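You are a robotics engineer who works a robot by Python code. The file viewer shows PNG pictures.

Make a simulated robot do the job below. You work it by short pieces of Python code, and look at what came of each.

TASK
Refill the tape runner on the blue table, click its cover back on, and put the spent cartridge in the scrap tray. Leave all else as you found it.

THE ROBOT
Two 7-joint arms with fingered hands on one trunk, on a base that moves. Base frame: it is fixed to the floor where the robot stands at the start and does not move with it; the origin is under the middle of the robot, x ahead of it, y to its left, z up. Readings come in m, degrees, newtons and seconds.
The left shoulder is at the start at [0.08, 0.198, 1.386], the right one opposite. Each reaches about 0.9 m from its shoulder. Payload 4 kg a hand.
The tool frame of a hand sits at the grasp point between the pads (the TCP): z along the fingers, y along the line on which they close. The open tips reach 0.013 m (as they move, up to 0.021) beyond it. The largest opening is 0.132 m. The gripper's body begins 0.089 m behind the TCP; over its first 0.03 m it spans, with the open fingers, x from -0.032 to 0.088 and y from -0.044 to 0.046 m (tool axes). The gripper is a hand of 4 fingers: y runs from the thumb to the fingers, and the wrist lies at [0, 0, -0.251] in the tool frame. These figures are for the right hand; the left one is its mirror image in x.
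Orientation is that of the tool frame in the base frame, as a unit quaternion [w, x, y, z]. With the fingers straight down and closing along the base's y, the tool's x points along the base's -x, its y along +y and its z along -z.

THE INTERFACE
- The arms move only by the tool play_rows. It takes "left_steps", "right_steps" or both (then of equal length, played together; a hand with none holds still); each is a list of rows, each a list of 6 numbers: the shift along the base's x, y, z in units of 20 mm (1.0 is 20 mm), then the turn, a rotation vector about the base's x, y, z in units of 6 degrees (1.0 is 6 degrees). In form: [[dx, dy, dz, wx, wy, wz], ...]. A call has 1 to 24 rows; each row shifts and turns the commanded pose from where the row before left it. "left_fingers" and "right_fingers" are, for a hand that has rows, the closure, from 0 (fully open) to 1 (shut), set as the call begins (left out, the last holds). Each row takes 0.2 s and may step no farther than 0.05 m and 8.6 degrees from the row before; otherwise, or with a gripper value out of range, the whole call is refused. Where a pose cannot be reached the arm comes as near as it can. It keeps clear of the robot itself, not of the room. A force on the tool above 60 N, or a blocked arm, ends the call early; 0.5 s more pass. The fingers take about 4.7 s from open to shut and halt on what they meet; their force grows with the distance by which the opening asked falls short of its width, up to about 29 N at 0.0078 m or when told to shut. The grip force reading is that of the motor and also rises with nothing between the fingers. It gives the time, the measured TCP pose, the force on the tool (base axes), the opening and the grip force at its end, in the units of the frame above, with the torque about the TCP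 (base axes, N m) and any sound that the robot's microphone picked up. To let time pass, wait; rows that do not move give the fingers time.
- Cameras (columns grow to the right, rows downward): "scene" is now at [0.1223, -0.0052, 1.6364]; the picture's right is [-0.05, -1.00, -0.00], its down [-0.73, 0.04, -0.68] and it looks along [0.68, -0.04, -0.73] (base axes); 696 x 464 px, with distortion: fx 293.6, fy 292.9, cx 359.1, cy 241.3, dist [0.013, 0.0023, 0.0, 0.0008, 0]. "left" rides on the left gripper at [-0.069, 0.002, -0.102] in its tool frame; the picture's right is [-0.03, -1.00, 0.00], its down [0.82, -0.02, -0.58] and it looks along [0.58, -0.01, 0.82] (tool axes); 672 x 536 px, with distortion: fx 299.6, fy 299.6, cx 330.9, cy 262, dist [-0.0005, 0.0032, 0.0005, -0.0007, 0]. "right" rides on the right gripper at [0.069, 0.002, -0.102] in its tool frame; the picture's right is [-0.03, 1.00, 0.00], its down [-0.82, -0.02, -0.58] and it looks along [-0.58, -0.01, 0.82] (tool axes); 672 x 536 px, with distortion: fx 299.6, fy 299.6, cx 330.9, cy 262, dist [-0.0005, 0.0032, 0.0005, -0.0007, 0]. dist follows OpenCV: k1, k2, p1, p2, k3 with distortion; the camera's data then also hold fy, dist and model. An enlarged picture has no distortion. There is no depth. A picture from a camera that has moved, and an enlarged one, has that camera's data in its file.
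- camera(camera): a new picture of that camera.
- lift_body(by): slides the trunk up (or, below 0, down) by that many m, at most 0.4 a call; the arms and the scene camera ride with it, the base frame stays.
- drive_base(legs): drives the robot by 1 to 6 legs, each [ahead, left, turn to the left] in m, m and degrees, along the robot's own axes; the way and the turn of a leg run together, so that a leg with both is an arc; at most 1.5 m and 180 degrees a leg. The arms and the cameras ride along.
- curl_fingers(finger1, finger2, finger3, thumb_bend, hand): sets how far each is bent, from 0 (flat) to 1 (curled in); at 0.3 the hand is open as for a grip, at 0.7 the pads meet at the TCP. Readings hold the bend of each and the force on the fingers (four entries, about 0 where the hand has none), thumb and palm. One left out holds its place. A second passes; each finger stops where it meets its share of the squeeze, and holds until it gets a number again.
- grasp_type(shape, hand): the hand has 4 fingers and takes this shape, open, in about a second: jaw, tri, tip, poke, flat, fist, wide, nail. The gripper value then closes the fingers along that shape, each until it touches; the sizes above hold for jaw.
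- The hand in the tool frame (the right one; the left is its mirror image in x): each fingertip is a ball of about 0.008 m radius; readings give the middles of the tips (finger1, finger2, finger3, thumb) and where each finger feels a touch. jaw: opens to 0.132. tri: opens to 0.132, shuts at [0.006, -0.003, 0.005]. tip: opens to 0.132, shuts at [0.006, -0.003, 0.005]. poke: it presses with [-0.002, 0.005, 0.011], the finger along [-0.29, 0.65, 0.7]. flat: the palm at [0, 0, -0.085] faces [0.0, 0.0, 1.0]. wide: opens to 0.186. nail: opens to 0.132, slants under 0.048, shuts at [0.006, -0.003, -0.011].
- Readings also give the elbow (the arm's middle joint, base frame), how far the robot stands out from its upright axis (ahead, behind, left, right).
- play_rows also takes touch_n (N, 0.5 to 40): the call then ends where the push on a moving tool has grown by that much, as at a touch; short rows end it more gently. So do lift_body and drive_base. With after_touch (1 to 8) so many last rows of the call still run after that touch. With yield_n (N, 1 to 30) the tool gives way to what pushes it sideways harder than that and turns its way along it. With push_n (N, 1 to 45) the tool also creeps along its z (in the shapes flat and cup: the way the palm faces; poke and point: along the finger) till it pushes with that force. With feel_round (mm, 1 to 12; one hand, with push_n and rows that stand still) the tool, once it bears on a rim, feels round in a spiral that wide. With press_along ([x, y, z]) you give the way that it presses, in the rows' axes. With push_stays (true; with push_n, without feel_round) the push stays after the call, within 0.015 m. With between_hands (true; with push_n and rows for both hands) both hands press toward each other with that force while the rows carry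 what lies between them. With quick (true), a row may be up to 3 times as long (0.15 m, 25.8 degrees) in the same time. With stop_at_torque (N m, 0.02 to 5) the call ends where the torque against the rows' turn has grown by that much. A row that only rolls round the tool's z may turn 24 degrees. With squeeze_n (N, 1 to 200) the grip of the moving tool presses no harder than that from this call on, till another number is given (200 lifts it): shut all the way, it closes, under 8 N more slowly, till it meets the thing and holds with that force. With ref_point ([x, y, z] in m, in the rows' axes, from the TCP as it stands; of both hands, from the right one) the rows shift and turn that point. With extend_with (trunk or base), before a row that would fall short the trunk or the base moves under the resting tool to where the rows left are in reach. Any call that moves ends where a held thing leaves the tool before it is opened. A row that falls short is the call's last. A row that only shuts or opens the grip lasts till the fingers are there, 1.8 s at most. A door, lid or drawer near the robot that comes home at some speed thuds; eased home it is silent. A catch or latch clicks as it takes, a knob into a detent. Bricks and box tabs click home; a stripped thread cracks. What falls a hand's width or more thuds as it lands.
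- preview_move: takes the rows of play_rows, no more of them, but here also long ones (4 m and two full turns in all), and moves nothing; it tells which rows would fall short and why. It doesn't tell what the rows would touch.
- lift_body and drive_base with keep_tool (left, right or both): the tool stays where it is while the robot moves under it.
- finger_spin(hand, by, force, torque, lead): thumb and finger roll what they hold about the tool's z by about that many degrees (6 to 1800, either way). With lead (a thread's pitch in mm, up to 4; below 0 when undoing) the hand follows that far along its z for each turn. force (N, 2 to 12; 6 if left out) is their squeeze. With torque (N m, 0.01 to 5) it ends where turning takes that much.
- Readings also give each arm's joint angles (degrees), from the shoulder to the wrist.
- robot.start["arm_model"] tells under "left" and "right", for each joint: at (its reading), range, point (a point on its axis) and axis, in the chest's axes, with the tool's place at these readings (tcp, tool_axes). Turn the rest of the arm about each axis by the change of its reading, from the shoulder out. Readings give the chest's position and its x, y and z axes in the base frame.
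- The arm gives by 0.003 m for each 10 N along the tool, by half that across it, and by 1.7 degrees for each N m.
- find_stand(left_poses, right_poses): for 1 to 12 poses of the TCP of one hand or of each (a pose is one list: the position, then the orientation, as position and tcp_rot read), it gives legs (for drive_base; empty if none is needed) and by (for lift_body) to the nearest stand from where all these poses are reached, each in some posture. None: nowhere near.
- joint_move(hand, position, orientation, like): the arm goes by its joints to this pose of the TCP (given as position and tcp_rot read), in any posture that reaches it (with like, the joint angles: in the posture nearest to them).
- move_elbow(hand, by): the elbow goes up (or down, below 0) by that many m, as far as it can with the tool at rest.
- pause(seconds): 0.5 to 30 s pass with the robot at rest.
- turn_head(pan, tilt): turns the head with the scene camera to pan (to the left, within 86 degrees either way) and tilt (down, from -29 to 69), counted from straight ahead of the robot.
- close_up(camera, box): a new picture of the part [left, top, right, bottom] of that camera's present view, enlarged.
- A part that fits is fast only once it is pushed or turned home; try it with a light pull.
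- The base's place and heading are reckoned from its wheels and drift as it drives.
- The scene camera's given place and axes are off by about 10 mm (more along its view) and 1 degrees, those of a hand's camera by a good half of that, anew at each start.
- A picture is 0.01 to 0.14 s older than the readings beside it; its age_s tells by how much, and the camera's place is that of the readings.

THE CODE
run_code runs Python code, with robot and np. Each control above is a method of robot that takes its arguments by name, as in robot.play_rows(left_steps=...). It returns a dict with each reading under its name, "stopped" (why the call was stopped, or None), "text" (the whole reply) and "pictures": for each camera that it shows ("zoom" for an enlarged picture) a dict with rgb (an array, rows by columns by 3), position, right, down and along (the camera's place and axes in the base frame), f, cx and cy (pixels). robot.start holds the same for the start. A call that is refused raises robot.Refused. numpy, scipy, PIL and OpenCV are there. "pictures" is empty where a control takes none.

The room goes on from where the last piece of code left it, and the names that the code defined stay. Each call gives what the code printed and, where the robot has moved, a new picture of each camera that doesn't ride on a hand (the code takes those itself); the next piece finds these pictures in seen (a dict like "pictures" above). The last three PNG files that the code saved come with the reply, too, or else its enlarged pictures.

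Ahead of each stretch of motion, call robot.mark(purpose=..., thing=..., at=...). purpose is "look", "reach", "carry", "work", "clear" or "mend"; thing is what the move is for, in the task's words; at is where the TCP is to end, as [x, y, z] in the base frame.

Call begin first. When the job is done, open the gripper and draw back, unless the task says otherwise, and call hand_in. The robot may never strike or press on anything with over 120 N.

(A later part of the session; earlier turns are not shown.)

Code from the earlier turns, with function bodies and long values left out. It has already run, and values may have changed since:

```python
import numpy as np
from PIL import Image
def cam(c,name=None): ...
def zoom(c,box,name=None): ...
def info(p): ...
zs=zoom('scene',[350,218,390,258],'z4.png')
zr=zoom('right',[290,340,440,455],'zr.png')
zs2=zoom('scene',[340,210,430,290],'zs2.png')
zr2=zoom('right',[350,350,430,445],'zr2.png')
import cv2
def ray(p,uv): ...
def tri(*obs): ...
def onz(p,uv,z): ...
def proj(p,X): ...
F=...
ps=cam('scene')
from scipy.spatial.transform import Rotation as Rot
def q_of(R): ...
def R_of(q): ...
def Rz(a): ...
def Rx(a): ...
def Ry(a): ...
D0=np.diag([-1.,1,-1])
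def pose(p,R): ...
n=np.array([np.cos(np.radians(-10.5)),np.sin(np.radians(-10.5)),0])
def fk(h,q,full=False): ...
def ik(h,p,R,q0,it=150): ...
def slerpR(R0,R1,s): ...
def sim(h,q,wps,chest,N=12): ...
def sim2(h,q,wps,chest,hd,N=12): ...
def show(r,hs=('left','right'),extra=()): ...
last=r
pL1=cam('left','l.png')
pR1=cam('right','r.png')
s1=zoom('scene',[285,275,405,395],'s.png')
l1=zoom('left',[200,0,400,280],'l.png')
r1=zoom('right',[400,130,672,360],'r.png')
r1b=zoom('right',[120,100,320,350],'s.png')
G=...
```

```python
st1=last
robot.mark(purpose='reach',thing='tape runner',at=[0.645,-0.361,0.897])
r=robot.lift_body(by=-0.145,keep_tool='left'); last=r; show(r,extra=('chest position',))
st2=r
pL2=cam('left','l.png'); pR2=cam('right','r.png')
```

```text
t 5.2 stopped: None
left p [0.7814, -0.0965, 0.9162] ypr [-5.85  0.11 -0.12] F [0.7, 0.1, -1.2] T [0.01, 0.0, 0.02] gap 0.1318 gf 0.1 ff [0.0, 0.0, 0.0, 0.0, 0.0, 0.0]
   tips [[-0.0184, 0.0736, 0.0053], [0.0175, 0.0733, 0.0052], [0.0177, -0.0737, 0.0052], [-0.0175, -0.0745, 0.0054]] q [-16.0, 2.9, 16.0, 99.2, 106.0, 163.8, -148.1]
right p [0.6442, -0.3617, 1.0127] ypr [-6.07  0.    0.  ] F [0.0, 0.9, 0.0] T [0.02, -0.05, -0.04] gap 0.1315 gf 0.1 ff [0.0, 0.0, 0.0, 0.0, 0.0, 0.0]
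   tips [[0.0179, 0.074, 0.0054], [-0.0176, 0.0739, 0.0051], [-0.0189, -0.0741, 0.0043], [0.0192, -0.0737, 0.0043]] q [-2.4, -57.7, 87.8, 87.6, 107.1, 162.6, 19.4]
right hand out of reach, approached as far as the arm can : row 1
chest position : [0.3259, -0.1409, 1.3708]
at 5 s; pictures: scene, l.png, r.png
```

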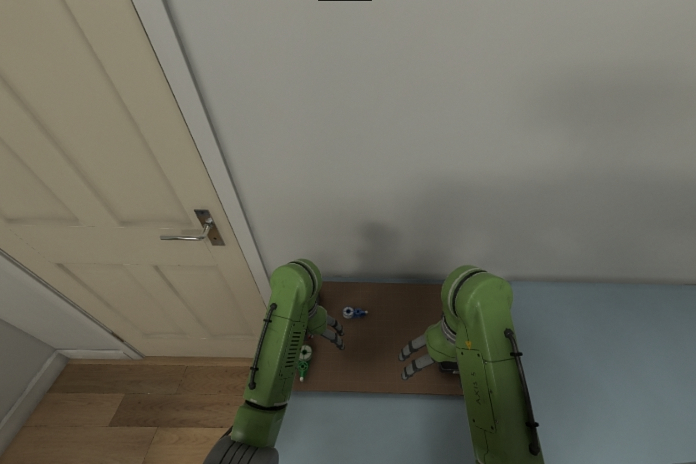

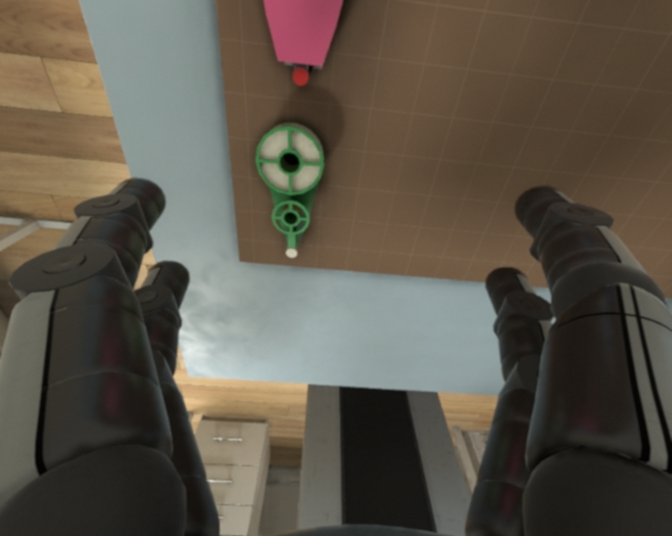

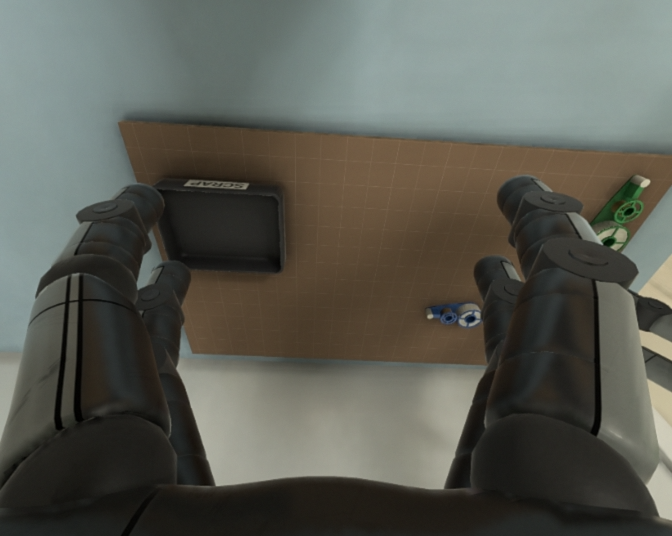

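```python
from scipy.optimize import least_squares
from scipy import ndimage as ndi
def T_(R,t): T=np.eye(4);T[:3,:3]=R;T[:3,3]=t;return T
def inv(T): return np.linalg.inv(T)
def camT(p):
    R=np.array([p['right'],p['down'],p['along']]).T;U,_,V=np.linalg.svd(R);return T_(U@V,p['position'])
def toolT(r,h): return T_(R_of(r[h+'_tcp_rot']),r[h+'_position'])
def dT(x): return T_(Rot.from_rotvec(x[3:]).as_matrix(),x[:3])
def Kof(p): return np.array([[p['f'],0,p['cx']],[0,p.get('fy',p['f']),p['cy']],[0,0,1.]]),np.array(p.get('dist',np.zeros(5)),float)
def withT(p,T):
    q=dict(p);q['position']=T[:3,3].copy();q['right']=T[:3,0].copy();q['down']=T[:3,1].copy();q['along']=T[:3,2].copy();return q
def projs(p,X):
    X=np.asarray(X,float);sh=X.shape[:-1];Ti=inv(camT(p));Xc=X.reshape(-1,3)@Ti[:3,:3].T+Ti[:3,3]
    K,d=Kof(p);z=np.maximum(Xc[:,2],1e-3);x=Xc[:,0]/z;y=Xc[:,1]/z;r2=np.minimum(x*x+y*y,9)
    k=1+d[0]*r2+d[1]*r2*r2
    xd=x*k+2*d[2]*x*y+d[3]*(r2+2*x*x);yd=y*k+d[2]*(r2+2*y*y)+2*d[3]*x*y
    return np.stack([K[0,0]*xd+K[0,2],K[1,1]*yd+K[1,2]],-1).reshape(sh+(2,))
def rect(p,u0,u1,v0,v1,z=0,res=0.0005):
    # top view: rows = decreasing u, cols = decreasing v
    us=np.arange(u1,u0,-res);vs=np.arange(v1,v0,-res);U,V=np.meshgrid(us,vs,indexing='ij')
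    uv=projs(p,np.stack([U,V,np.full_like(U,z)],-1)).astype(np.float32)
    return cv2.remap(p['rgb'],uv[...,0],uv[...,1],cv2.INTER_CUBIC)
TM=T_(Rz(-10.5),[0.707,-0.008,0.80])   # mat frame in base (rough)
def inmat(p,TMx=None): return withT(p,inv(TM if TMx is None else TMx)@camT(p))
ims=[rect(inmat(p),-0.02,0.37,-0.3,0.03) for p in (pL1,pR1,s1)]
Image.fromarray(np.clip(np.hstack(ims)*1.6,0,255).astype(np.uint8)).save('a.png')
for uv in [(153,287),(200,290),(215,290),(268,294)]:
    X=onz(ps,uv,0);print(X,X@n)
```

```text
[1.3121 1.3024 0.    ] 1.052767617699315
[ 1.2707  0.9856 -0.    ] 1.0698074878646788
[1.2653 0.8873 0.    ] 1.082385361324435
[ 1.2149  0.5339 -0.    ] 1.0972892885684102
at 5 s; pictures: a.png
```

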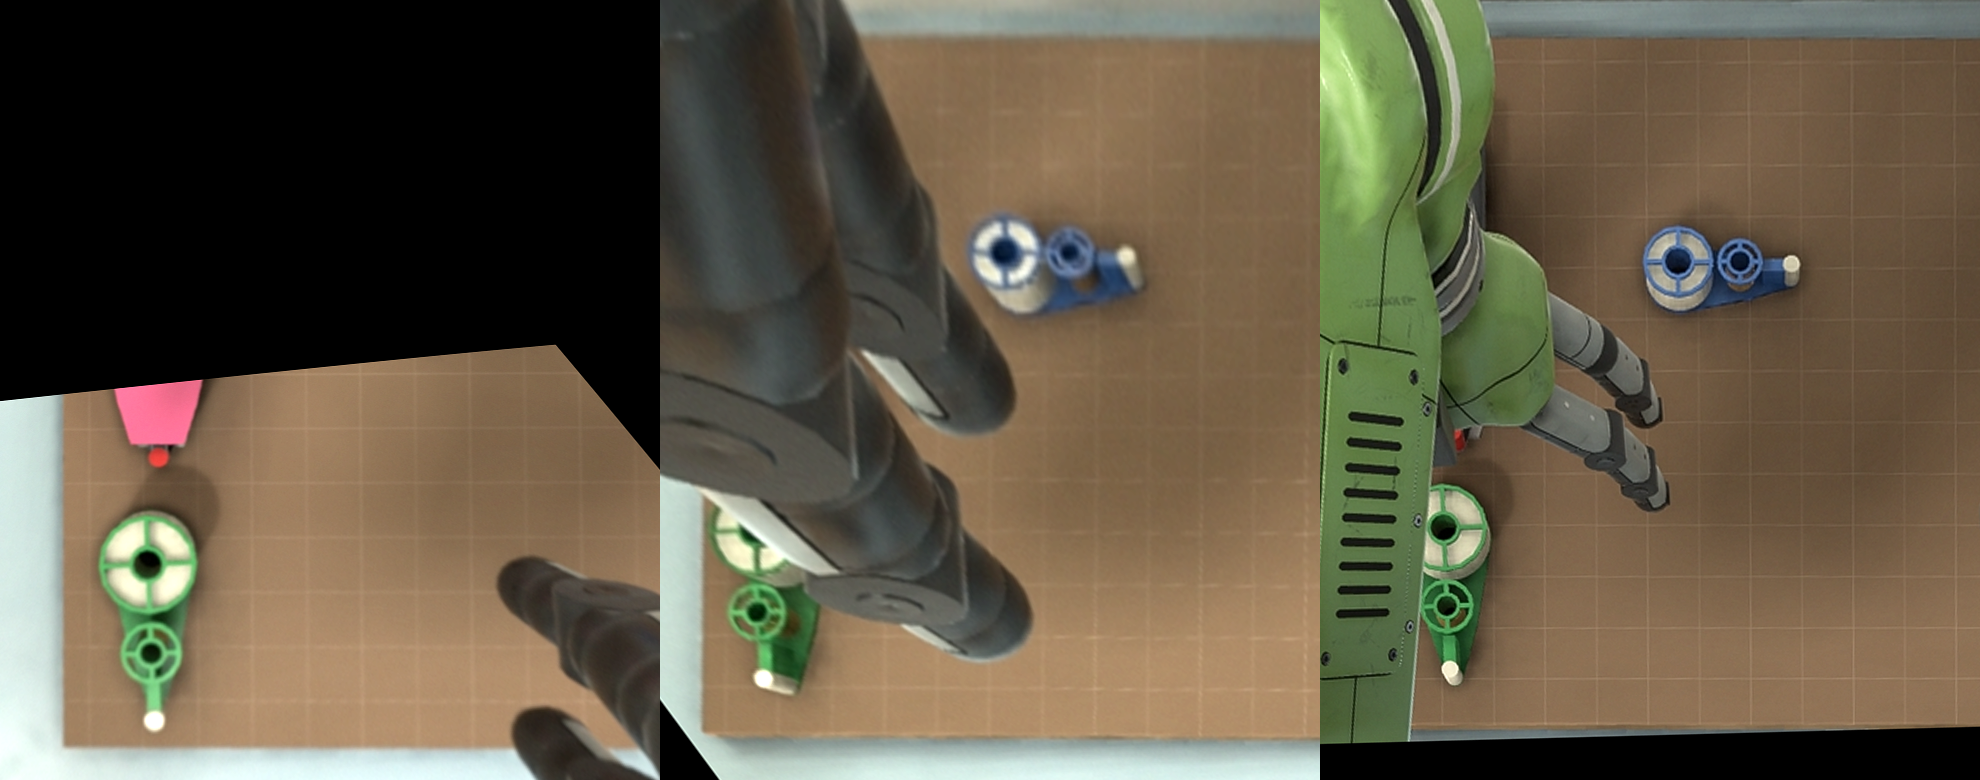

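```python
S=0.025   # nominal grid pitch (scale fixed later). mat frame origin: first grid crossing at the near-left
def undist(p,uv):
    K,d=Kof(p);return cv2.undistortPoints(np.array(uv,float).reshape(-1,1,2),K,d)[:,0]
def gridfit(p,T0,wins=(0.007,0.004,0.002,0.0015),verbose=True,prior=1e-3):
    im=p['rgb'].astype(np.float32);g=np.log(im.sum(2)+5)
    sm=cv2.GaussianBlur(im,(0,0),1.0)+1
    rg=sm[...,0]/sm[...,1];gb=sm[...,1]/sm[...,2]
    mask=((rg>1.13)&(rg<1.5)&(gb>1.12)&(gb<1.65)).astype(np.float32)
    T=T0.copy()
    segs=[(0,i,j) for i in range(0,14) for j in range(0,21)]+[(1,j,i) for j in range(0,22) for i in range(0,13)]
    for w in wins:
        q=withT(p,T);off=np.arange(-w-0.002,w+0.002,0.0002);al=np.linspace(0.12,0.88,24)*S
        obs=[]
        for ax,i,j in segs:
            O,A=np.meshgrid(off,al,indexing='ij')
            X=np.stack([i*S+O,-j*S-A,0*O],-1) if ax==0 else np.stack([j*S+A,-i*S+O,0*O],-1)
            c=X[len(off)//2,12]
            if (c-T[:3,3])@T[:3,2]<0.03: continue
            uv=projs(q,X).astype(np.float32)
            if uv.min()<1 or uv[...,0].max()>g.shape[1]-2 or uv[...,1].max()>g.shape[0]-2: continue
            if cv2.remap(mask,uv[...,0],uv[...,1],cv2.INTER_LINEAR).mean()<0.96: continue
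            pr=cv2.remap(g,uv[...,0],uv[...,1],cv2.INTER_CUBIC).mean(1)
            rd=ndi.gaussian_filter1d(pr,2,mode='nearest')-ndi.gaussian_filter1d(pr,7,mode='nearest')
            k=10+np.argmax(rd[10:-10])
            if rd[k]<0.008 or rd[k]>0.2 or k in(10,len(rd)-11) or -rd[10:-10].min()>rd[k]*0.8: continue
            dk=0.5*(rd[k-1]-rd[k+1])/(rd[k-1]-2*rd[k]+rd[k+1]);o=off[k]+dk*0.0002
            Xp=[i*S+o,-(j+.5)*S,0] if ax==0 else [(j+.5)*S,-i*S+o,0]
            obs.append((ax,i*S if ax==0 else -i*S,*projs(q,Xp)))
        obs=np.array(obs);xy=undist(p,obs[:,2:]);dirs=np.c_[xy,np.ones(len(xy))];axs=obs[:,0].astype(int)
        def res(x):
            Tx=T@dT(x);d=dirs@Tx[:3,:3].T;X=Tx[:3,3]-d*(Tx[2,3]/d[:,2])[:,None]
            return np.r_[(X[np.arange(len(X)),axs]-obs[:,1])*1000,x*prior*1000]
        so=least_squares(res,np.zeros(6),loss='cauchy',f_scale=max(0.12,w*1000/8 if w>0.003 else 0.12));T=T@dT(so.x)
    if verbose: print('n',len(obs),'med res mm',round(float(np.median(np.abs(so.fun[:-6]))),3),'cam',T[:3,3])
    return T
def matpose(p,T):
    M=camT(p)@inv(T);return M[:3,3],np.round(Rot.from_matrix(M[:3,:3]).as_euler('ZYX',degrees=True),2)
def init(p,org,yaw): return inv(T_(Rz(yaw),org))@camT(p)
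def org_from(p,uv,z): return onz(p,uv,z)
# first crossing: rectified (col,row) in left image (89,699); right (726-660,690); scene: (1440+? )
def rc(p,col,row,z):
    X=TM@np.array([0.37-row*0.0005,0.03-col*0.0005,0,1]);return onz(p,projs(p,X[:3]),z)
fits={}
fits['L1']=(pL1,gridfit(pL1,init(pL1,rc(pL1,89,699,0.8175),-10.5)))
oR=rc(pR1,70,690,0.8145)
fits['R1']=(pR1,gridfit(pR1,init(pR1,oR,-10.3)))
fits['R2']=(pR2,gridfit(pR2,init(pR2,oR,-10.3)))
o=rc(s1,1491-1320,679,0.824)+Rz(-10.5)@np.array([0,0.05,0])
fits['s1']=(s1,gridfit(s1,init(s1,o,-10.5)))
for k,(p,T) in fits.items(): print(k,matpose(p,T))
def drawgrid(im,u1,v1,res):
    im=np.ascontiguousarray(np.clip(im*1.6,0,255).astype(np.uint8))
    for i in range(14):
        for j in range(22):
            cv2.circle(im,(int(round((v1+j*S)/res)),int(round((u1-i*S)/res))),2,(255,255,0),-1)
    return im
Image.fromarray(np.hstack([drawgrid(rect(withT(*fits[k]),-0.04,0.36,-0.28,0.04),0.36,0.04,0.0005) for k in ('L1','R1','s1')])).save('a.png')
```

```text
n 98 med res mm 0.041 cam [ 0.1254 -0.0497  0.1986]
n 278 med res mm 0.18 cam [-0.086  -0.3433  0.3294]
n 272 med res mm 0.175 cam [-0.087  -0.3432  0.3001]
n 270 med res mm 0.065 cam [-0.2487 -0.1777  0.8166]
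L1 (array([ 0.7338, -0.032 ,  0.8175]), array([-10.29,   0.49,  -0.51]))
R1 (array([ 0.7252, -0.0322,  0.8161]), array([-10.78,   0.01,   0.2 ]))
R2 (array([ 0.7252, -0.03  ,  0.8164]), array([-10.86,  -0.05,   0.35]))
s1 (array([ 0.7282, -0.0227,  0.8223]), array([-10.3 ,  -0.25,   0.5 ]))
at 5 s; pictures: a.png
```

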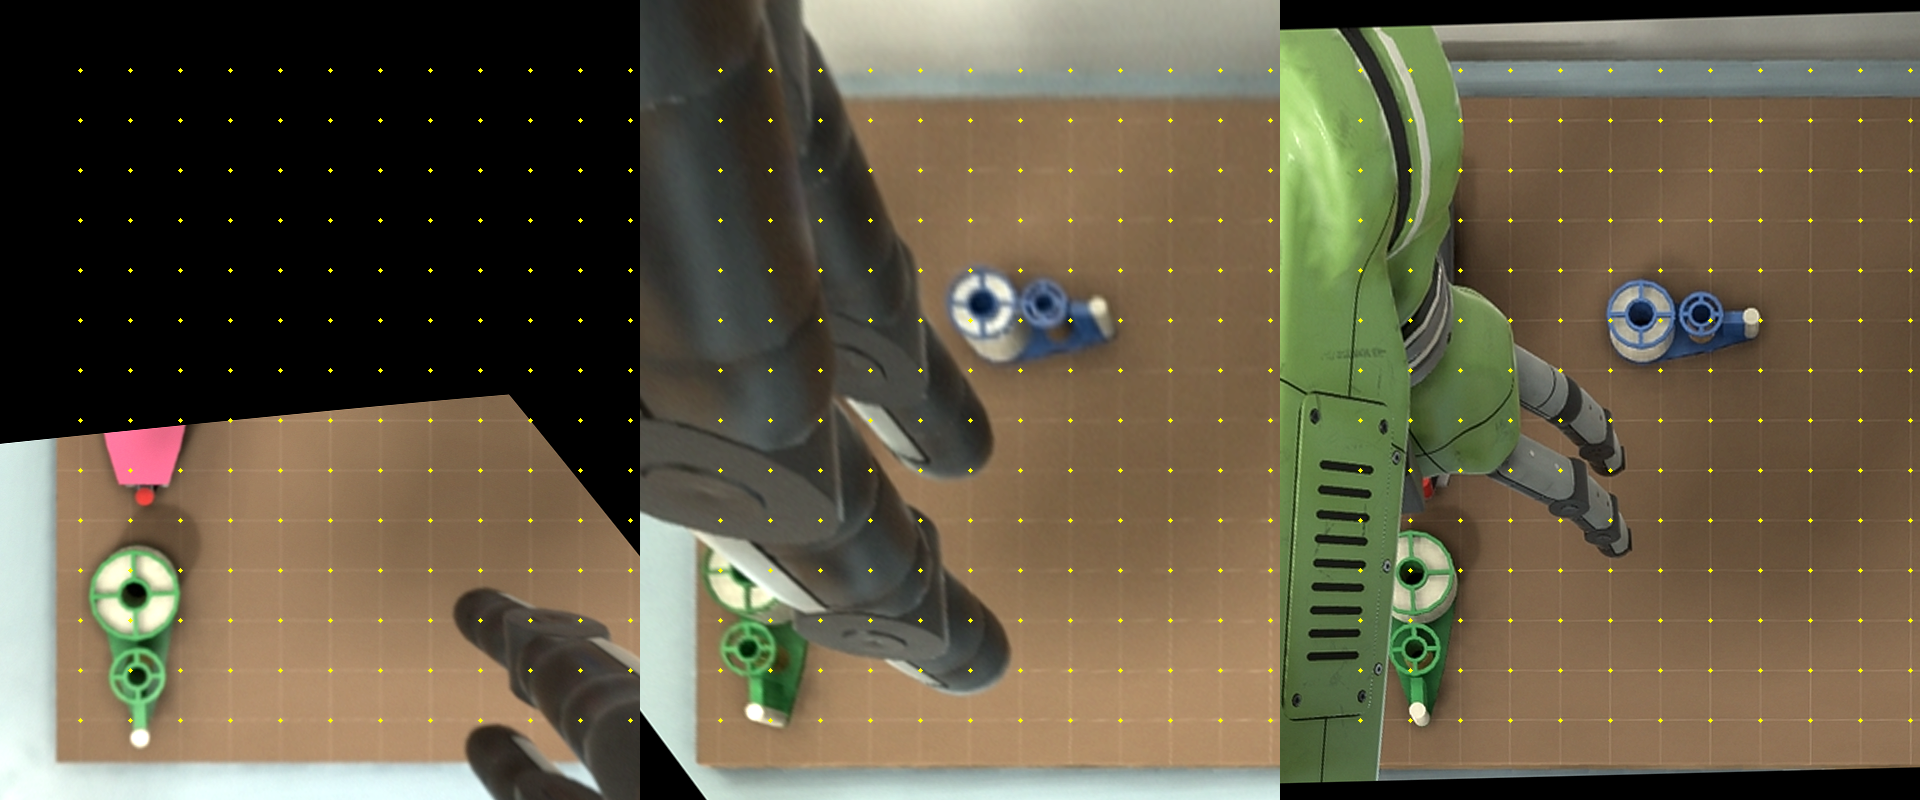

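```python
def pnp(p,X,uv,T0):
    def res(x): return np.r_[(projs(withT(p,T0@dT(x)),np.array(X))-np.array(uv)).ravel(),x[3:]*100]
    return T0@dT(least_squares(res,np.zeros(6)).x)
M={}
M['l1']=withT(l1,fits['L1'][1]);M['r1']=withT(r1,gridfit(r1,fits['R1'][1],wins=(0.002,0.0015),prior=0.1));M['s1']=withT(*fits['s1'])
mp={id(l1):M['l1'],id(r1):M['r1'],id(s1):M['s1']}
P3={}
for k,v in G.items():
    P3[k],e=tri(*[(mp[id(p)],uv) for p,uv in v]);print(k,P3[k],round(e,4))
km={'gtip':'green tip top','gsmall':'green small hub','gbig':'green big hub','matNL':'mat near-left top','bbig':'blue big','btip':'blue tip'}
for nm,p,i in (('zs2',zs2,0),('zr',zr,1)):
    T=pnp(p,[P3[k] for k in km],[F[km[k]][i] for k in km],init(p,[0.728,-0.025,0.816],-10.5))
    M[nm]=withT(p,gridfit(p,T,wins=(0.005,0.003,0.0015)));print(nm,matpose(p,camT(M[nm])))
for k,(a_,b_) in F.items():
    X,e=tri((M['zs2'],a_),(M['zr'],b_)); print(k,X,round(e,4))
print(tri((M['zs2'],F['red tip top'][0]),(M['zr'],F['red tip top'][1]),(M['l1'],(337,151))))
print(tri((M['zs2'],F['cover front L'][0]),(M['zr'],F['cover front L'][1]),(M['l1'],(292,120))))
print(tri((M['zs2'],F['cover front R'][0]),(M['zr'],F['cover front R'][1]),(M['l1'],(381,129))))
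M['zs']=withT(zs,camT(M['zs2']));M['zr2']=withT(zr2,camT(M['zr']))
def ticks(im,u0,u1,v0,v1,res,step=0.01,gain=1.3):
    im=np.ascontiguousarray(np.clip(im*gain,0,255).astype(np.uint8))
    for u in np.arange(np.ceil(u0/step)*step,u1,step):
        y=int(round((u1-u)/res));cv2.putText(im,'%d'%round(u*1000),(0,y+4),0,0.4,(255,255,0),1)
        for v in np.arange(np.ceil(v0/step)*step,v1,step):
            cv2.circle(im,(int(round((v1-v)/res)),y),1,(0,255,255),-1)
    for v in np.arange(np.ceil(v0/step)*step,v1,step):
        cv2.putText(im,'%d'%round(v*1000),(int(round((v1-v)/res))-12,12),0,0.4,(255,255,0),1)
    return im
def views(lst,box,res=0.0002,name='a.png',gain=1.3):
    Image.fromarray(np.hstack([ticks(rect(p,*box,z=z,res=res),*box,res,gain=gain) for p,z in lst])).save(name)
views([(M['zs'],0.024),(M['zr2'],0.024),(M['l1'],0.024)],(0.095,0.275,-0.075,0.015))
```

```text
n 126 med res mm 0.03 cam [-0.0855 -0.3431  0.3289]
gtip [ 0.0004 -0.0314  0.0138] 0.0001
gsmall [ 0.0302 -0.0303  0.0158] 0.0003
gbig [ 0.068  -0.029   0.0155] 0.0
matNL [-0.0219  0.0117 -0.0005] 0.0004
bbig [ 0.1935 -0.1408  0.0162] 0.0001
btip [ 0.1923 -0.1961  0.0166] 0.0003
n 258 med res mm 0.034 cam [-0.5932 -0.0902  0.8157]
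zs2 (array([ 0.7246, -0.0189,  0.8225]), array([-10.5 ,  -0.11,   0.43]))
n 157 med res mm 0.037 cam [-0.4125 -0.2364  0.3297]
zr (array([ 0.7211, -0.0303,  0.8153]), array([-10.93,   0.08,   0.26]))
mat near-left top [-0.0238  0.0109 -0.0002] 0.0
mat far-left [0.3084 0.0119 0.0009] 0.0003
table far-left [ 0.332   0.0876 -0.0096] 0.0001
green big hub [ 0.0676 -0.0287  0.0156] 0.0002
green small hub [ 0.0296 -0.0303  0.0163] 0.0001
green tip top [-0.0009 -0.0315  0.0144] 0.0002
blue big [ 0.1948 -0.141   0.0155] 0.0002
blue small [ 0.1943 -0.1702  0.0156] 0.0
blue tip [ 0.1938 -0.1954  0.014 ] 0.0001
red tip top [ 0.1101 -0.0341  0.0187] 0.0005
cover front L [ 0.1181 -0.0215  0.0195] 0.0008
cover front R [ 0.119  -0.0441  0.0196] 0.0004
tail far L [ 0.2564 -0.0206  0.0173] 0.0002
tail far R [ 0.2562 -0.0467  0.0187] 0.0002
(array([ 0.1125, -0.0337,  0.0168]), np.float64(0.0008956462279744168))
(array([ 0.1186, -0.0217,  0.0191]), np.float64(0.0009401272610441615))
(array([ 0.1189, -0.0446,  0.0198]), np.float64(0.0007990183814021994))
at 5 s; pictures: a.png
```

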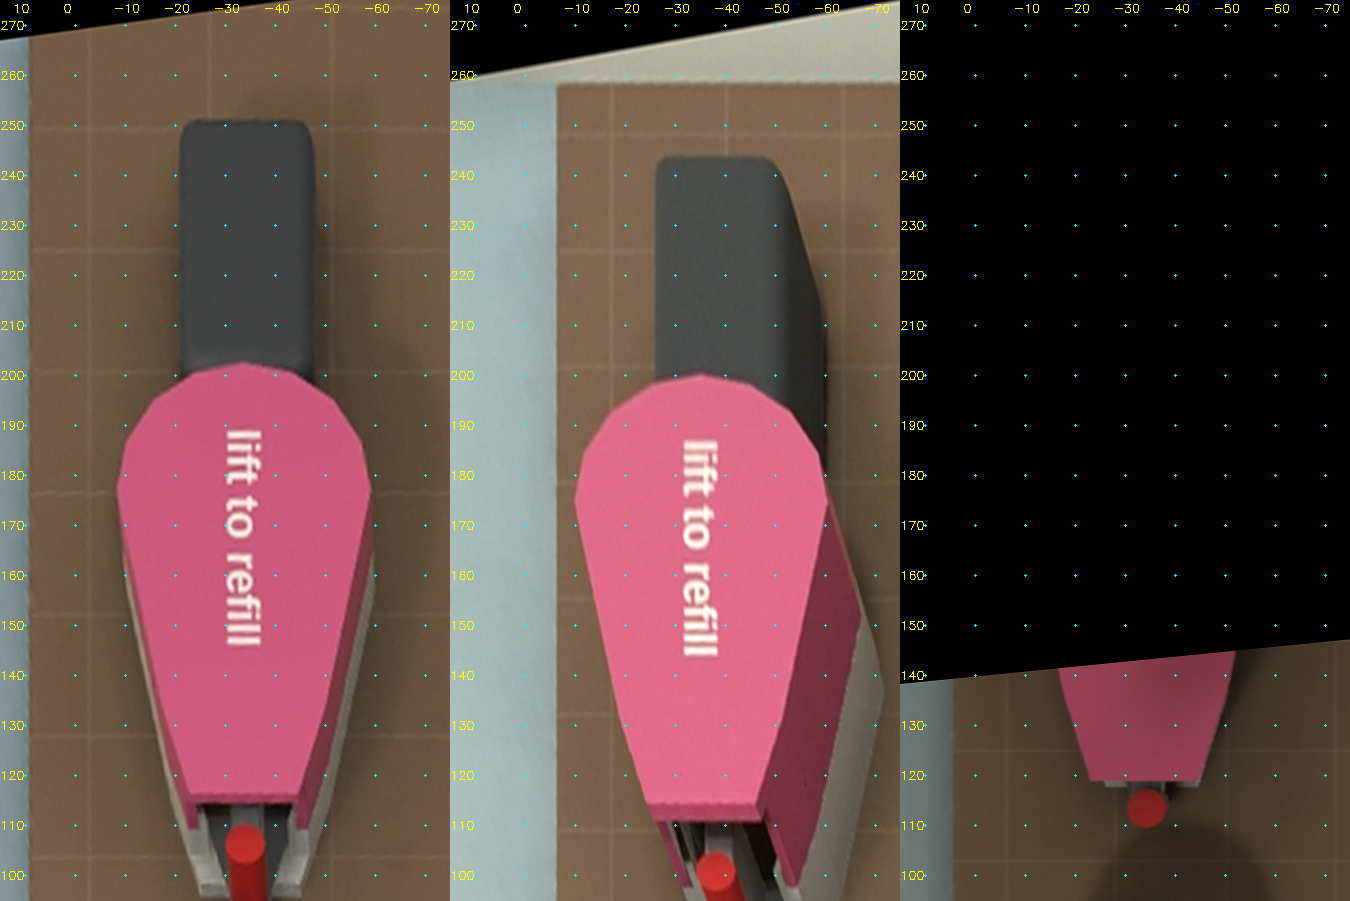

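```python
tz={}
for h in ('left','right'):
    tz[h]=[zoom(h,[60,165,230,320]),zoom(h,[440,165,610,320])]
Image.fromarray(np.vstack([np.hstack([np.clip(p['rgb']*1.3,0,255).astype(np.uint8) for p in tz[h]]) for h in tz])).save('a.png')
s2=zoom('scene',[385,320,455,390],'b.png')
```

```text
at 5 s; pictures: a.png, b.png
```

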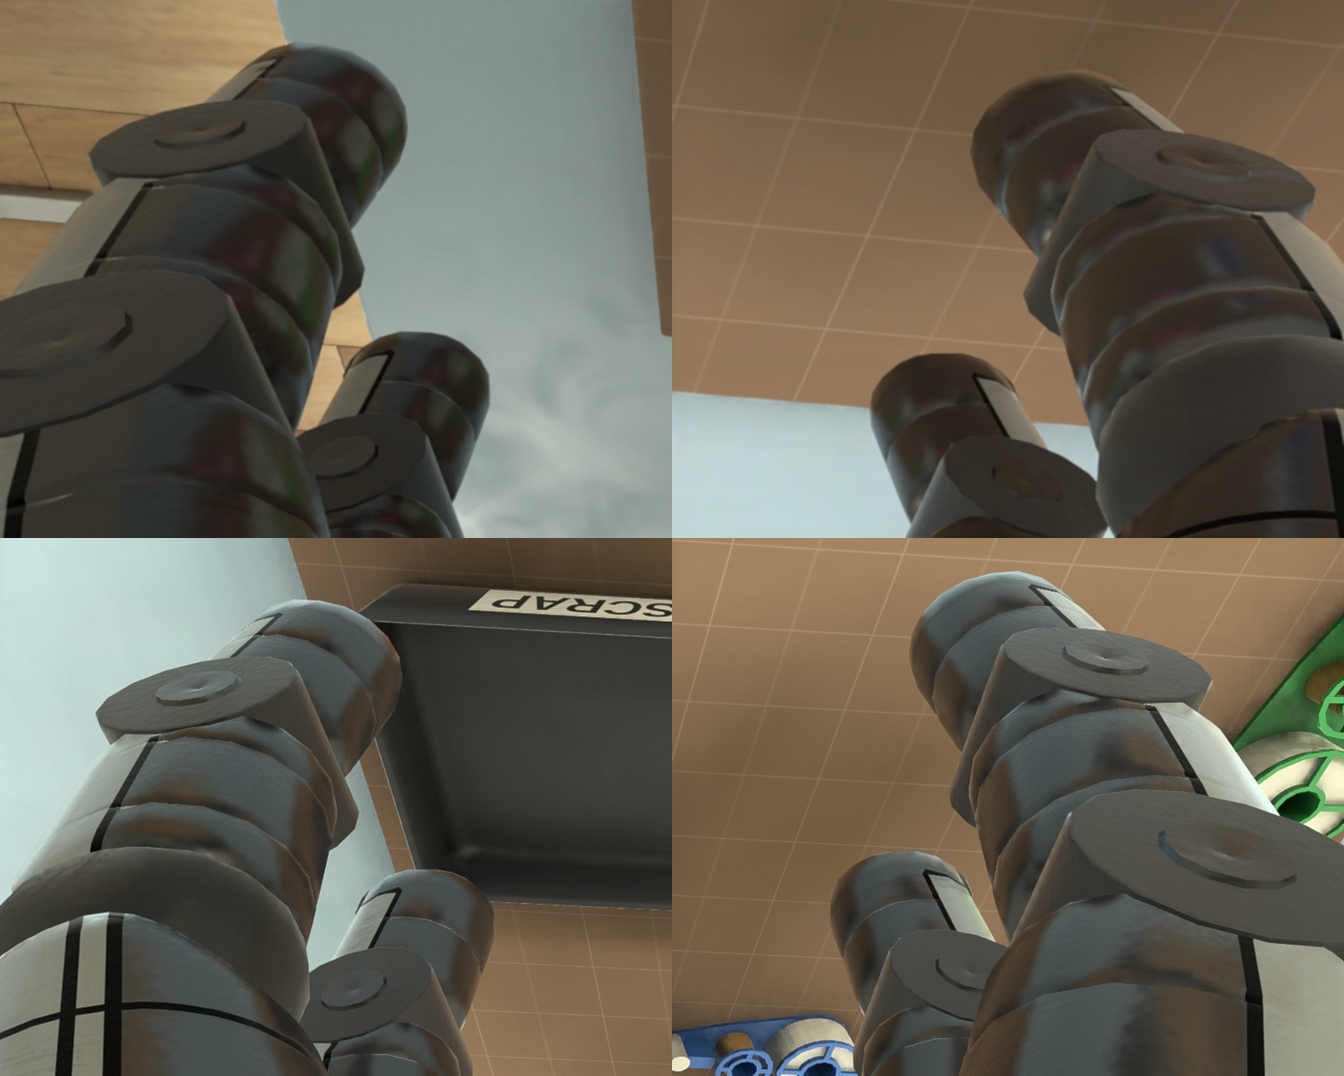

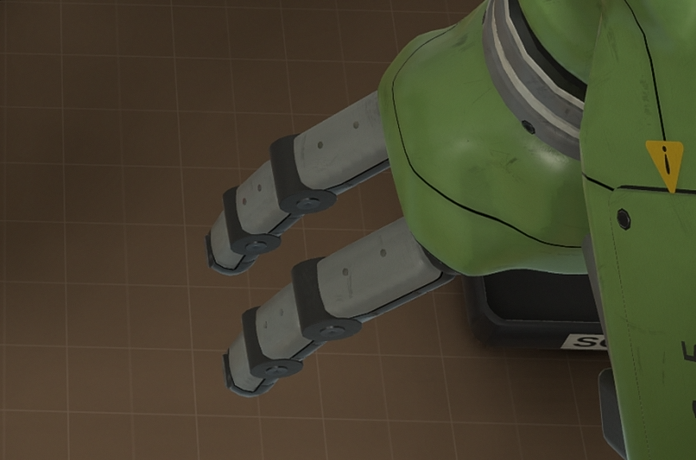

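```python
sil={'left':[(0,0,[(262,55),(290,43),(335,48),(378,68),(401,97),(407,130),(398,165)]),(0,1,[(360,350),(385,333),(430,332),(463,342),(483,364),(489,395)]),
 (1,3,[(979,185),(971,150),(980,118),(1007,90),(1045,73),(1085,70),(1112,80)]),(1,2,[(870,410),(873,385),(893,363),(930,353),(975,354),(1000,367)])],
'right':[(0,3,[(262,612),(287,600),(325,600),(365,614),(392,642),(402,675),(396,708)]),(0,2,[(368,884),(392,870),(435,870),(468,881),(488,903),(494,930)]),
 (1,0,[(917,685),(910,650),(919,615),(945,587),(985,572),(1020,572),(1048,583)]),(1,1,[(831,905),(836,880),(858,859),(895,851),(935,854),(960,870)])]}
camM={'left':fits['L1'][1],'right':camT(M['r1'])}
HE={};HE0={}
for h in sil:
  for mode in ('nom','read'):
    T0=inv(toolT(st2,h))@camT(tz[h][0]);HE0[h]=T0
    tips=np.array(st2[h+'_fingertips'])
    if mode=='nom': tips=np.sign(tips)*np.array([0.018,0.074,0.005])
    up_t=toolT(st1,h)[2,:3];up_c=camM[h][2,:3]
    def res(x):
        T=T0@dT(x[:6]);o=[]
        for i,f,pts in sil[h]:
            for uv in pts:
                uv=np.array(uv)-[672*i,538*(h=='right')]
                O,d=ray(withT(tz[h][i],T),uv);o.append((np.linalg.norm(np.cross(tips[f]-O,d))-x[6])/0.0007)
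        return np.r_[o,(T[:3,:3]@up_c-up_t)/0.002,x[:3]/0.004,x[3:6]/0.008,(x[6]-0.008)/0.0005]
    so=least_squares(res,np.r_[np.zeros(6),0.008]);T=T0@dT(so.x[:6])
    if mode=='nom':HE[h]=T
    Mx=toolT(st1,h)@T@inv(camM[h])
    print(h,mode,'dpos',(T-T0)[:3,3],'drot',np.degrees(so.x[3:6]),'r',round(so.x[6],4),'rms',round(np.std(so.fun[:26])*.7,2),'mat',Mx[:3,3],Rot.from_matrix(Mx[:3,:3]).as_euler('ZYX',degrees=True))
Ms2=withT(s2,gridfit(s2,init(s2,[0.728,-0.0227,0.822],-10.3),prior=0.02))
print(camT(Ms2)[:3,3])
im=s2['rgb'].copy();Tt=fits['R2'][1]@inv(HE['right'])
for t in [(0.018,0.074,0.005),(-0.018,0.074,0.005)]:
    X=(Tt@np.r_[t,1])[:3];uv=projs(Ms2,X);cv2.circle(im,tuple(int(round(a)) for a in uv),int(0.008*s2['f']/((X-Ms2['position'])@Ms2['along'])),(255,255,0),1)
im2=s1['rgb'].copy();Tt=fits['L1'][1]@inv(HE['left'])
for t in [(0.018,-0.074,0.005),(-0.018,-0.074,0.005)]:
    X=(Tt@np.r_[t,1])[:3];uv=projs(M['s1'],X);cv2.circle(im2,tuple(int(round(a)) for a in uv),int(0.008*s1['f']/((X-M['s1']['position'])@M['s1']['along'])),(255,255,0),1)
Tt=camM['right']@inv(HE['right'])
for t in [(0.018,0.074,0.005),(-0.018,0.074,0.005)]:
    X=(Tt@np.r_[t,1])[:3];uv=projs(M['s1'],X);cv2.circle(im2,tuple(int(round(a)) for a in uv),int(0.008*s1['f']/((X-M['s1']['position'])@M['s1']['along'])),(255,255,0),1)
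Image.fromarray(im).save('a.png');Image.fromarray(cv2.resize(im2[180:420,280:640],None,fx=3,fy=3,interpolation=cv2.INTER_CUBIC)).save('b.png')
```

```text
left nom dpos [0.0058 0.0022 0.0026] drot [ 0.4947 -0.4777  0.0754] r 0.0082 rms 0.21 mat [ 0.7316 -0.0274  0.8142] [-10.5694   0.0239  -0.0319]
left read dpos [0.0058 0.0016 0.0032] drot [ 0.5083 -0.5993  0.2477] r 0.0082 rms 0.31 mat [ 0.7318 -0.0275  0.8135] [-10.7803   0.0111  -0.0304]
right nom dpos [-0.0047  0.0007 -0.0023] drot [ 0.0772 -0.3325 -0.2629] r 0.0083 rms 0.27 mat [ 0.7288 -0.031   0.8175] [-10.8212   0.0038   0.0283]
right read dpos [-0.0045  0.0005 -0.0027] drot [ 0.0572 -0.3256 -0.3308] r 0.0082 rms 0.5 mat [ 0.7283 -0.0312  0.8177] [-10.7617  -0.0181  -0.0038]
n 75 med res mm 0.049 cam [-0.2471 -0.1761  0.804 ]
[-0.2471 -0.1761  0.804 ]
at 5 s; pictures: a.png, b.png
```

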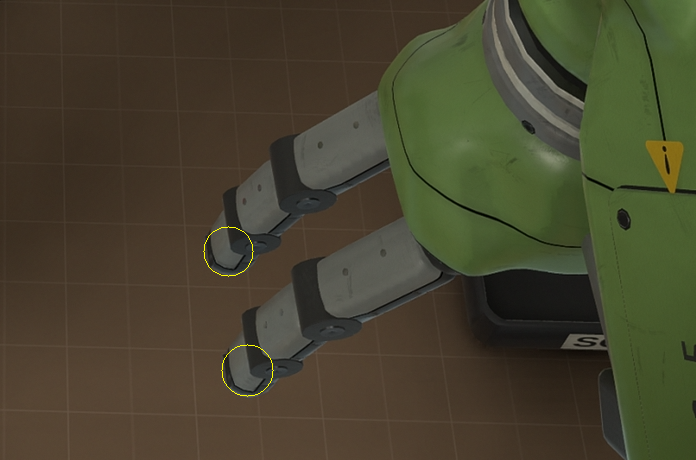

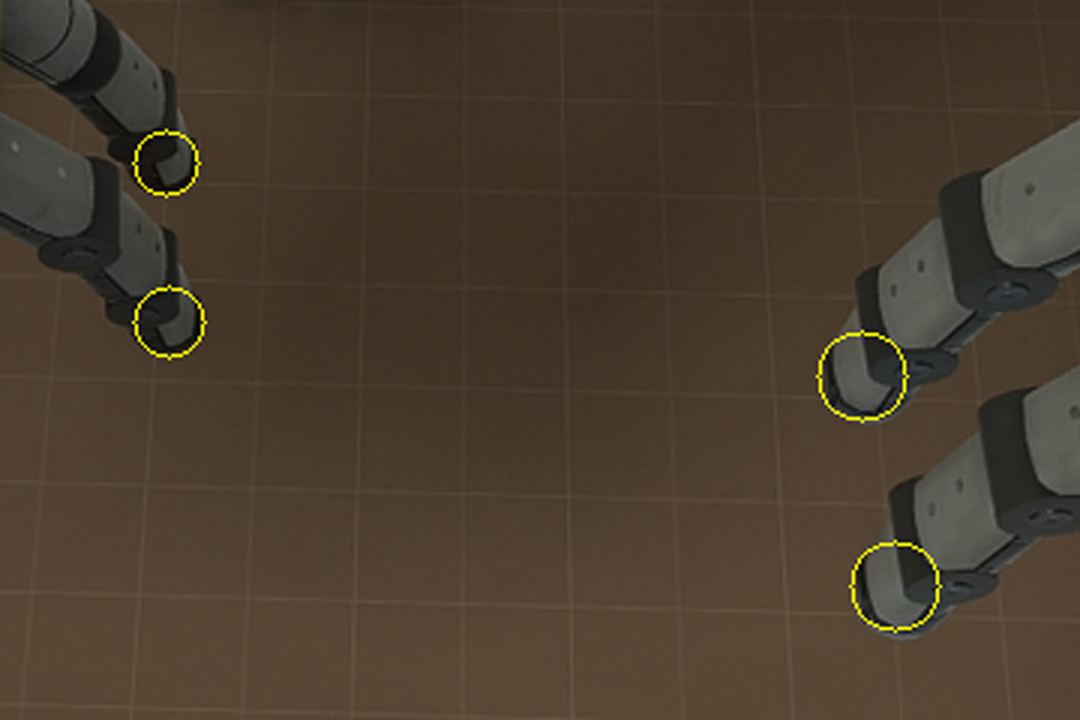

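```python
from scipy.interpolate import PchipInterpolator
def flat(T):
    y=np.degrees(np.arctan2(T[1,0],T[0,0]));return T_(Rz(y),T[:3,3])
TMh={h:flat(toolT(st1,h)@HE[h]@inv(camM[h])) for h in HE}
def toB(h,p,R): T=TMh[h]@T_(R,p);return T[:3,3],T[:3,:3]
def curM(h,r=None): return inv(TMh[h])@toolT(last if r is None else r,h)
def ypr(T): return np.round(Rot.from_matrix(T[:3,:3]@D0.T).as_euler('ZYX',degrees=True),2)
def mkrows(h,wps,N,ease=True,hold=0,start=None):
    T0=toolT(last,h) if start is None else start
    P=[T0[:3,3]];V=[np.zeros(3)]
    for p,R in wps:
        pb,Rb=toB(h,p,R);P.append(pb);V.append(Rot.from_matrix(Rb@T0[:3,:3].T).as_rotvec())
    P=np.array(P);V=np.array(V)
    d=np.r_[0,np.cumsum(np.maximum(np.linalg.norm(np.diff(P,axis=0),axis=1),1e-4)**0.7)];d/=d[-1]
    s=np.linspace(0,1,N+1)
    if ease:s=0.25*s+0.75*s*s*(3-2*s)
    Y=PchipInterpolator(d,np.c_[P,V])(s)
    rows=[]
    for a_,b_ in zip(Y[:-1],Y[1:]):
        w=(Rot.from_rotvec(b_[3:])*Rot.from_rotvec(a_[3:]).inv()).as_rotvec()
        rows.append([float(x) for x in np.r_[(b_[:3]-a_[:3])/0.02,np.degrees(w)/6]])
    return rows+[[0.]*6]*hold
def play(**k):
    global last
    last=robot.play_rows(**k);show(last,[h for h in('left','right') if h+'_steps' in k]);return last
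RLm=Rz(8)@Rx(-15)@D0
tipL=np.array([0.018,-0.101,-0.013]);pressM=np.array([0.230,-0.034,0.0258])
pLm=pressM-RLm@tipL;print(pLm)
rl=mkrows('left',[(pLm+[-0.012,0,0.035+0.13],RLm)],10)
rr=mkrows('right',[(np.array([0.10,-0.11,0.075+0.13]),D0)],10)
print(robot.preview_move(left_steps=rl,right_steps=rr)['text'])
print(curM('left')[:3,3],curM('right')[:3,3])
```

```text
[ 0.2347  0.0618 -0.0129]
every row is in reach
left fingertips at the last pose, as now bent (base frame): [[0.981, 0.062, 0.943], [0.945, 0.064, 0.943], [0.939, -0.079, 0.981], [0.975, -0.08, 0.981]]
right fingertips at the last pose, as now bent (base frame): [[0.801, -0.082, 1.018], [0.837, -0.088, 1.017], [0.809, -0.234, 1.017], [0.774, -0.227, 1.017]]
[ 0.0616 -0.0588  0.102 ] [-0.021  -0.3407  0.1952]
at 5 s; pictures: scene
```

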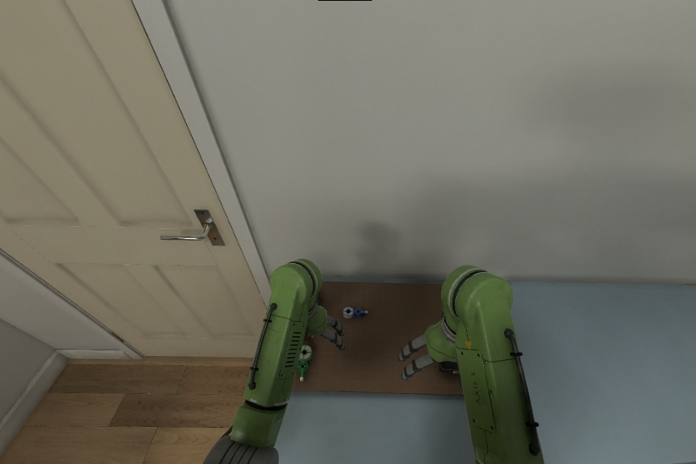

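```python
robot.mark(purpose='reach',thing='tape runner',at=[float(x) for x in toB('left',pLm+[-0.012,0,0.035],RLm)[0]])
last=robot.grasp_type(shape='wide',hand='left');show(last)
rl=mkrows('left',[(pLm+[-0.012,0,0.035+0.13],RLm)],11)
rr=mkrows('right',[(np.array([0.125,-0.048,0.075+0.13]),D0)],11)
pv=robot.preview_move(left_steps=rl,right_steps=rr)['text'];print(pv)
if pv.startswith('every row'):
    play(left_steps=rl,right_steps=rr,right_fingers=0.42)
    print(last['chest position'],curM('left')[:3,3],curM('right')[:3,3])
    pL3=cam('left','l.png');pR3=cam('right','r.png');st3=last
```

```text
t 6.0 stopped: None
left p [0.7814, -0.0965, 0.9162] ypr [-5.85  0.11 -0.12] F [0.0, -0.6, 0.9] T [0.0, 0.0, 0.02] gap 0.186 gf 0.2 ff [0.1, 0.0, 0.1, 0.0, 0.0, 0.0]
   tips [[-0.0174, 0.1013, -0.012], [0.0179, 0.1025, -0.0114], [0.0182, -0.1021, -0.0118], [-0.018, -0.101, -0.0144]] q [-16.0, 2.9, 16.0, 99.2, 106.0, 163.8, -148.1]
right p [0.6441, -0.3617, 1.0126] ypr [-6.07  0.    0.  ] F [0.4, -0.2, -0.5] T [-0.03, 0.0, 0.0] gap 0.1315 gf 0.0 ff [0.0, 0.0, 0.1, 0.1, 0.0, 0.0]
   tips [[0.0179, 0.074, 0.0054], [-0.0176, 0.0739, 0.0051], [-0.0189, -0.0741, 0.0043], [0.0192, -0.0737, 0.0043]] q [-2.4, -57.7, 87.8, 87.6, 107.1, 162.6, 19.4]
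every row is in reach
left fingertips at the last pose, as now bent (base frame): [[0.983, 0.094, 0.952], [0.947, 0.096, 0.952], [0.938, -0.101, 1.005], [0.974, -0.101, 1.006]]
right fingertips at the last pose, as now bent (base frame): [[0.838, -0.025, 1.018], [0.873, -0.032, 1.018], [0.845, -0.177, 1.018], [0.81, -0.171, 1.018]]
t 8.7 stopped: None
left p [0.9624, -0.005, 0.9657] ypr [ -3.    -0.05 -14.95] F [0.5, 0.1, -0.1] T [0.0, 0.0, -0.01] gap 0.186 gf 0.0 ff [0.0, 0.0, 0.0, 0.1, 0.1, 0.0]
   tips [[-0.0182, 0.1025, -0.0128], [0.0182, 0.1023, -0.0131], [0.0175, -0.1017, -0.0128], [-0.018, -0.101, -0.0144]] q [7.1, 37.8, 3.1, 70.7, 137.7, 145.7, -146.4]
right p [0.8423, -0.1001, 1.0232] ypr [-10.67   0.32  -0.26] F [-0.6, -0.5, -0.5] T [-0.03, -0.02, -0.04] gap 0.0778 gf 0.0 ff [0.0, 0.1, 0.0, 0.0, 0.0, 0.0]
   tips [[0.0181, 0.0459, 0.0056], [-0.0181, 0.0464, 0.0053], [-0.0178, -0.0452, 0.0046], [0.0188, -0.0481, 0.0061]] q [-34.3, 16.6, 61.0, 32.2, 124.2, 142.3, 73.2]
left joints allow a turn about the tool's z of : [30.0, -310.0]
right joints allow a turn about the tool's z of : [110.0, -260.0]
[0.3288, -0.1396, 1.3671] [0.2228 0.0643 0.1515] [ 0.1245 -0.0466  0.2057]
at 9 s; pictures: scene, l.png, r.png
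```

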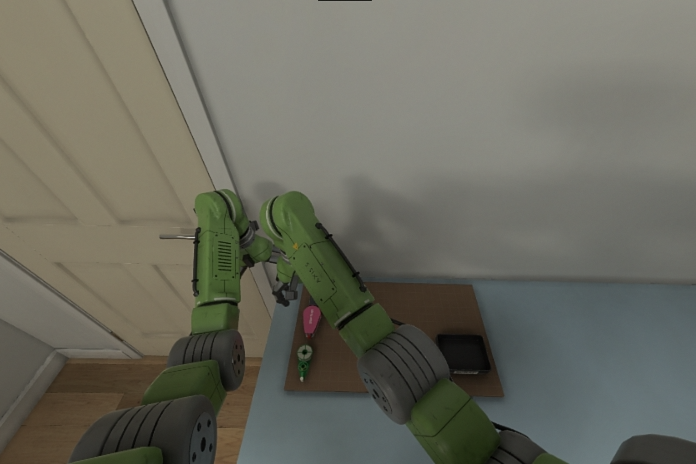

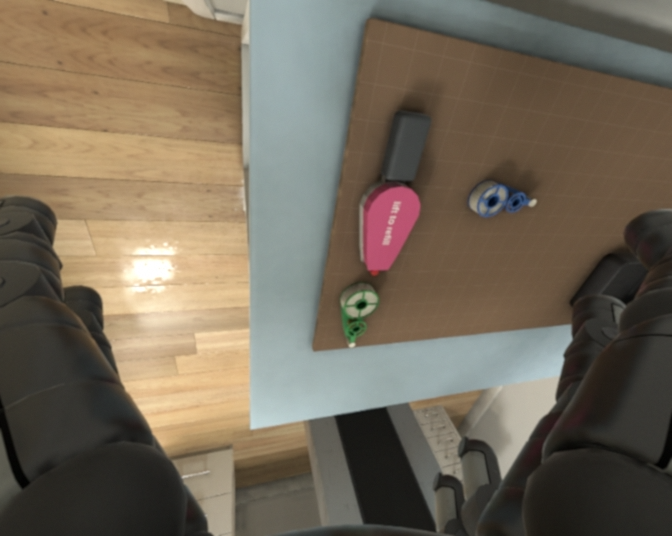

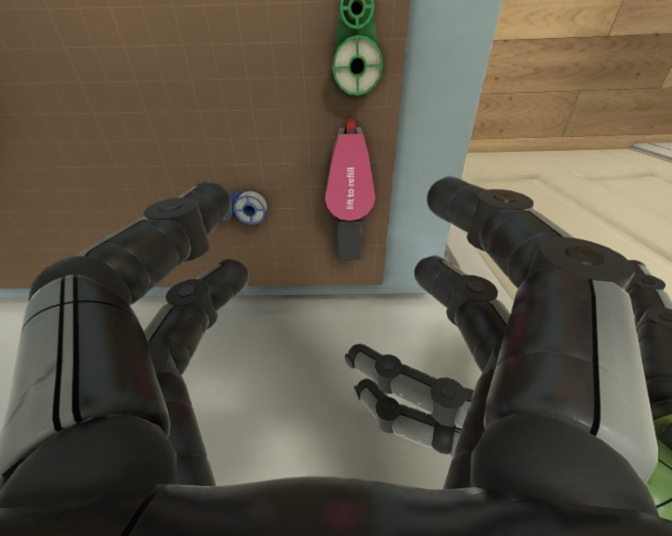

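```python
def hview(h,box=None,name=None,fit=True,T=None,**k):
    p=cam(h,name) if box is None else zoom(h,box,name)
    if T is None:
        T=curM(h)@HE[h]
        if fit:
            T=gridfit(p,T,**k);Tt=T@inv(HE[h]);C=curM(h)
            print(h,'tool by grid',Tt[:3,3],ypr(Tt),'by reading',C[:3,3],ypr(C))
    return withT(p,T)
L3=hview('left',[290,0,672,360],'l.png');R3=hview('right',[100,0,460,300],'r.png')
for uv in [(215,18),(243,22)]: print(onz(withT(pL3,camT(L3)),uv,-0.815))
for uv in [(470,152),(600,145)]: print(onz(withT(pR3,camT(R3)),uv,-0.815))
L3z=hview('left',[330,100,450,285],'a.png',T=camT(L3));R3z=hview('right',[300,110,400,270],T=camT(R3))
views([(L3z,0.0214),(R3z,0.0214),(L3z,0.0175),(R3z,0.0175)],(0.095,0.275,-0.075,0.015),name='b.png')
```

```text
n 266 med res mm 0.065 cam [0.2785 0.0989 0.2436]
left tool by grid [0.2196 0.0614 0.1492] [  7.78  -0.12 -14.94] by reading [0.2228 0.0643 0.1515] [  7.57  -0.05 -14.95]
n 166 med res mm 0.051 cam [ 0.0585 -0.0464  0.3097]
right tool by grid [ 0.1235 -0.0497  0.2054] [ 0.05  0.3  -0.42] by reading [ 0.1245 -0.0466  0.2057] [ 0.15  0.32 -0.26]
[ 0.348   0.1497 -0.815 ]
[ 0.352   0.0791 -0.815 ]
[ 0.3623  0.437  -0.815 ]
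[ 0.3471  0.8903 -0.815 ]
at 9 s; pictures: r.png, a.png, b.png
```

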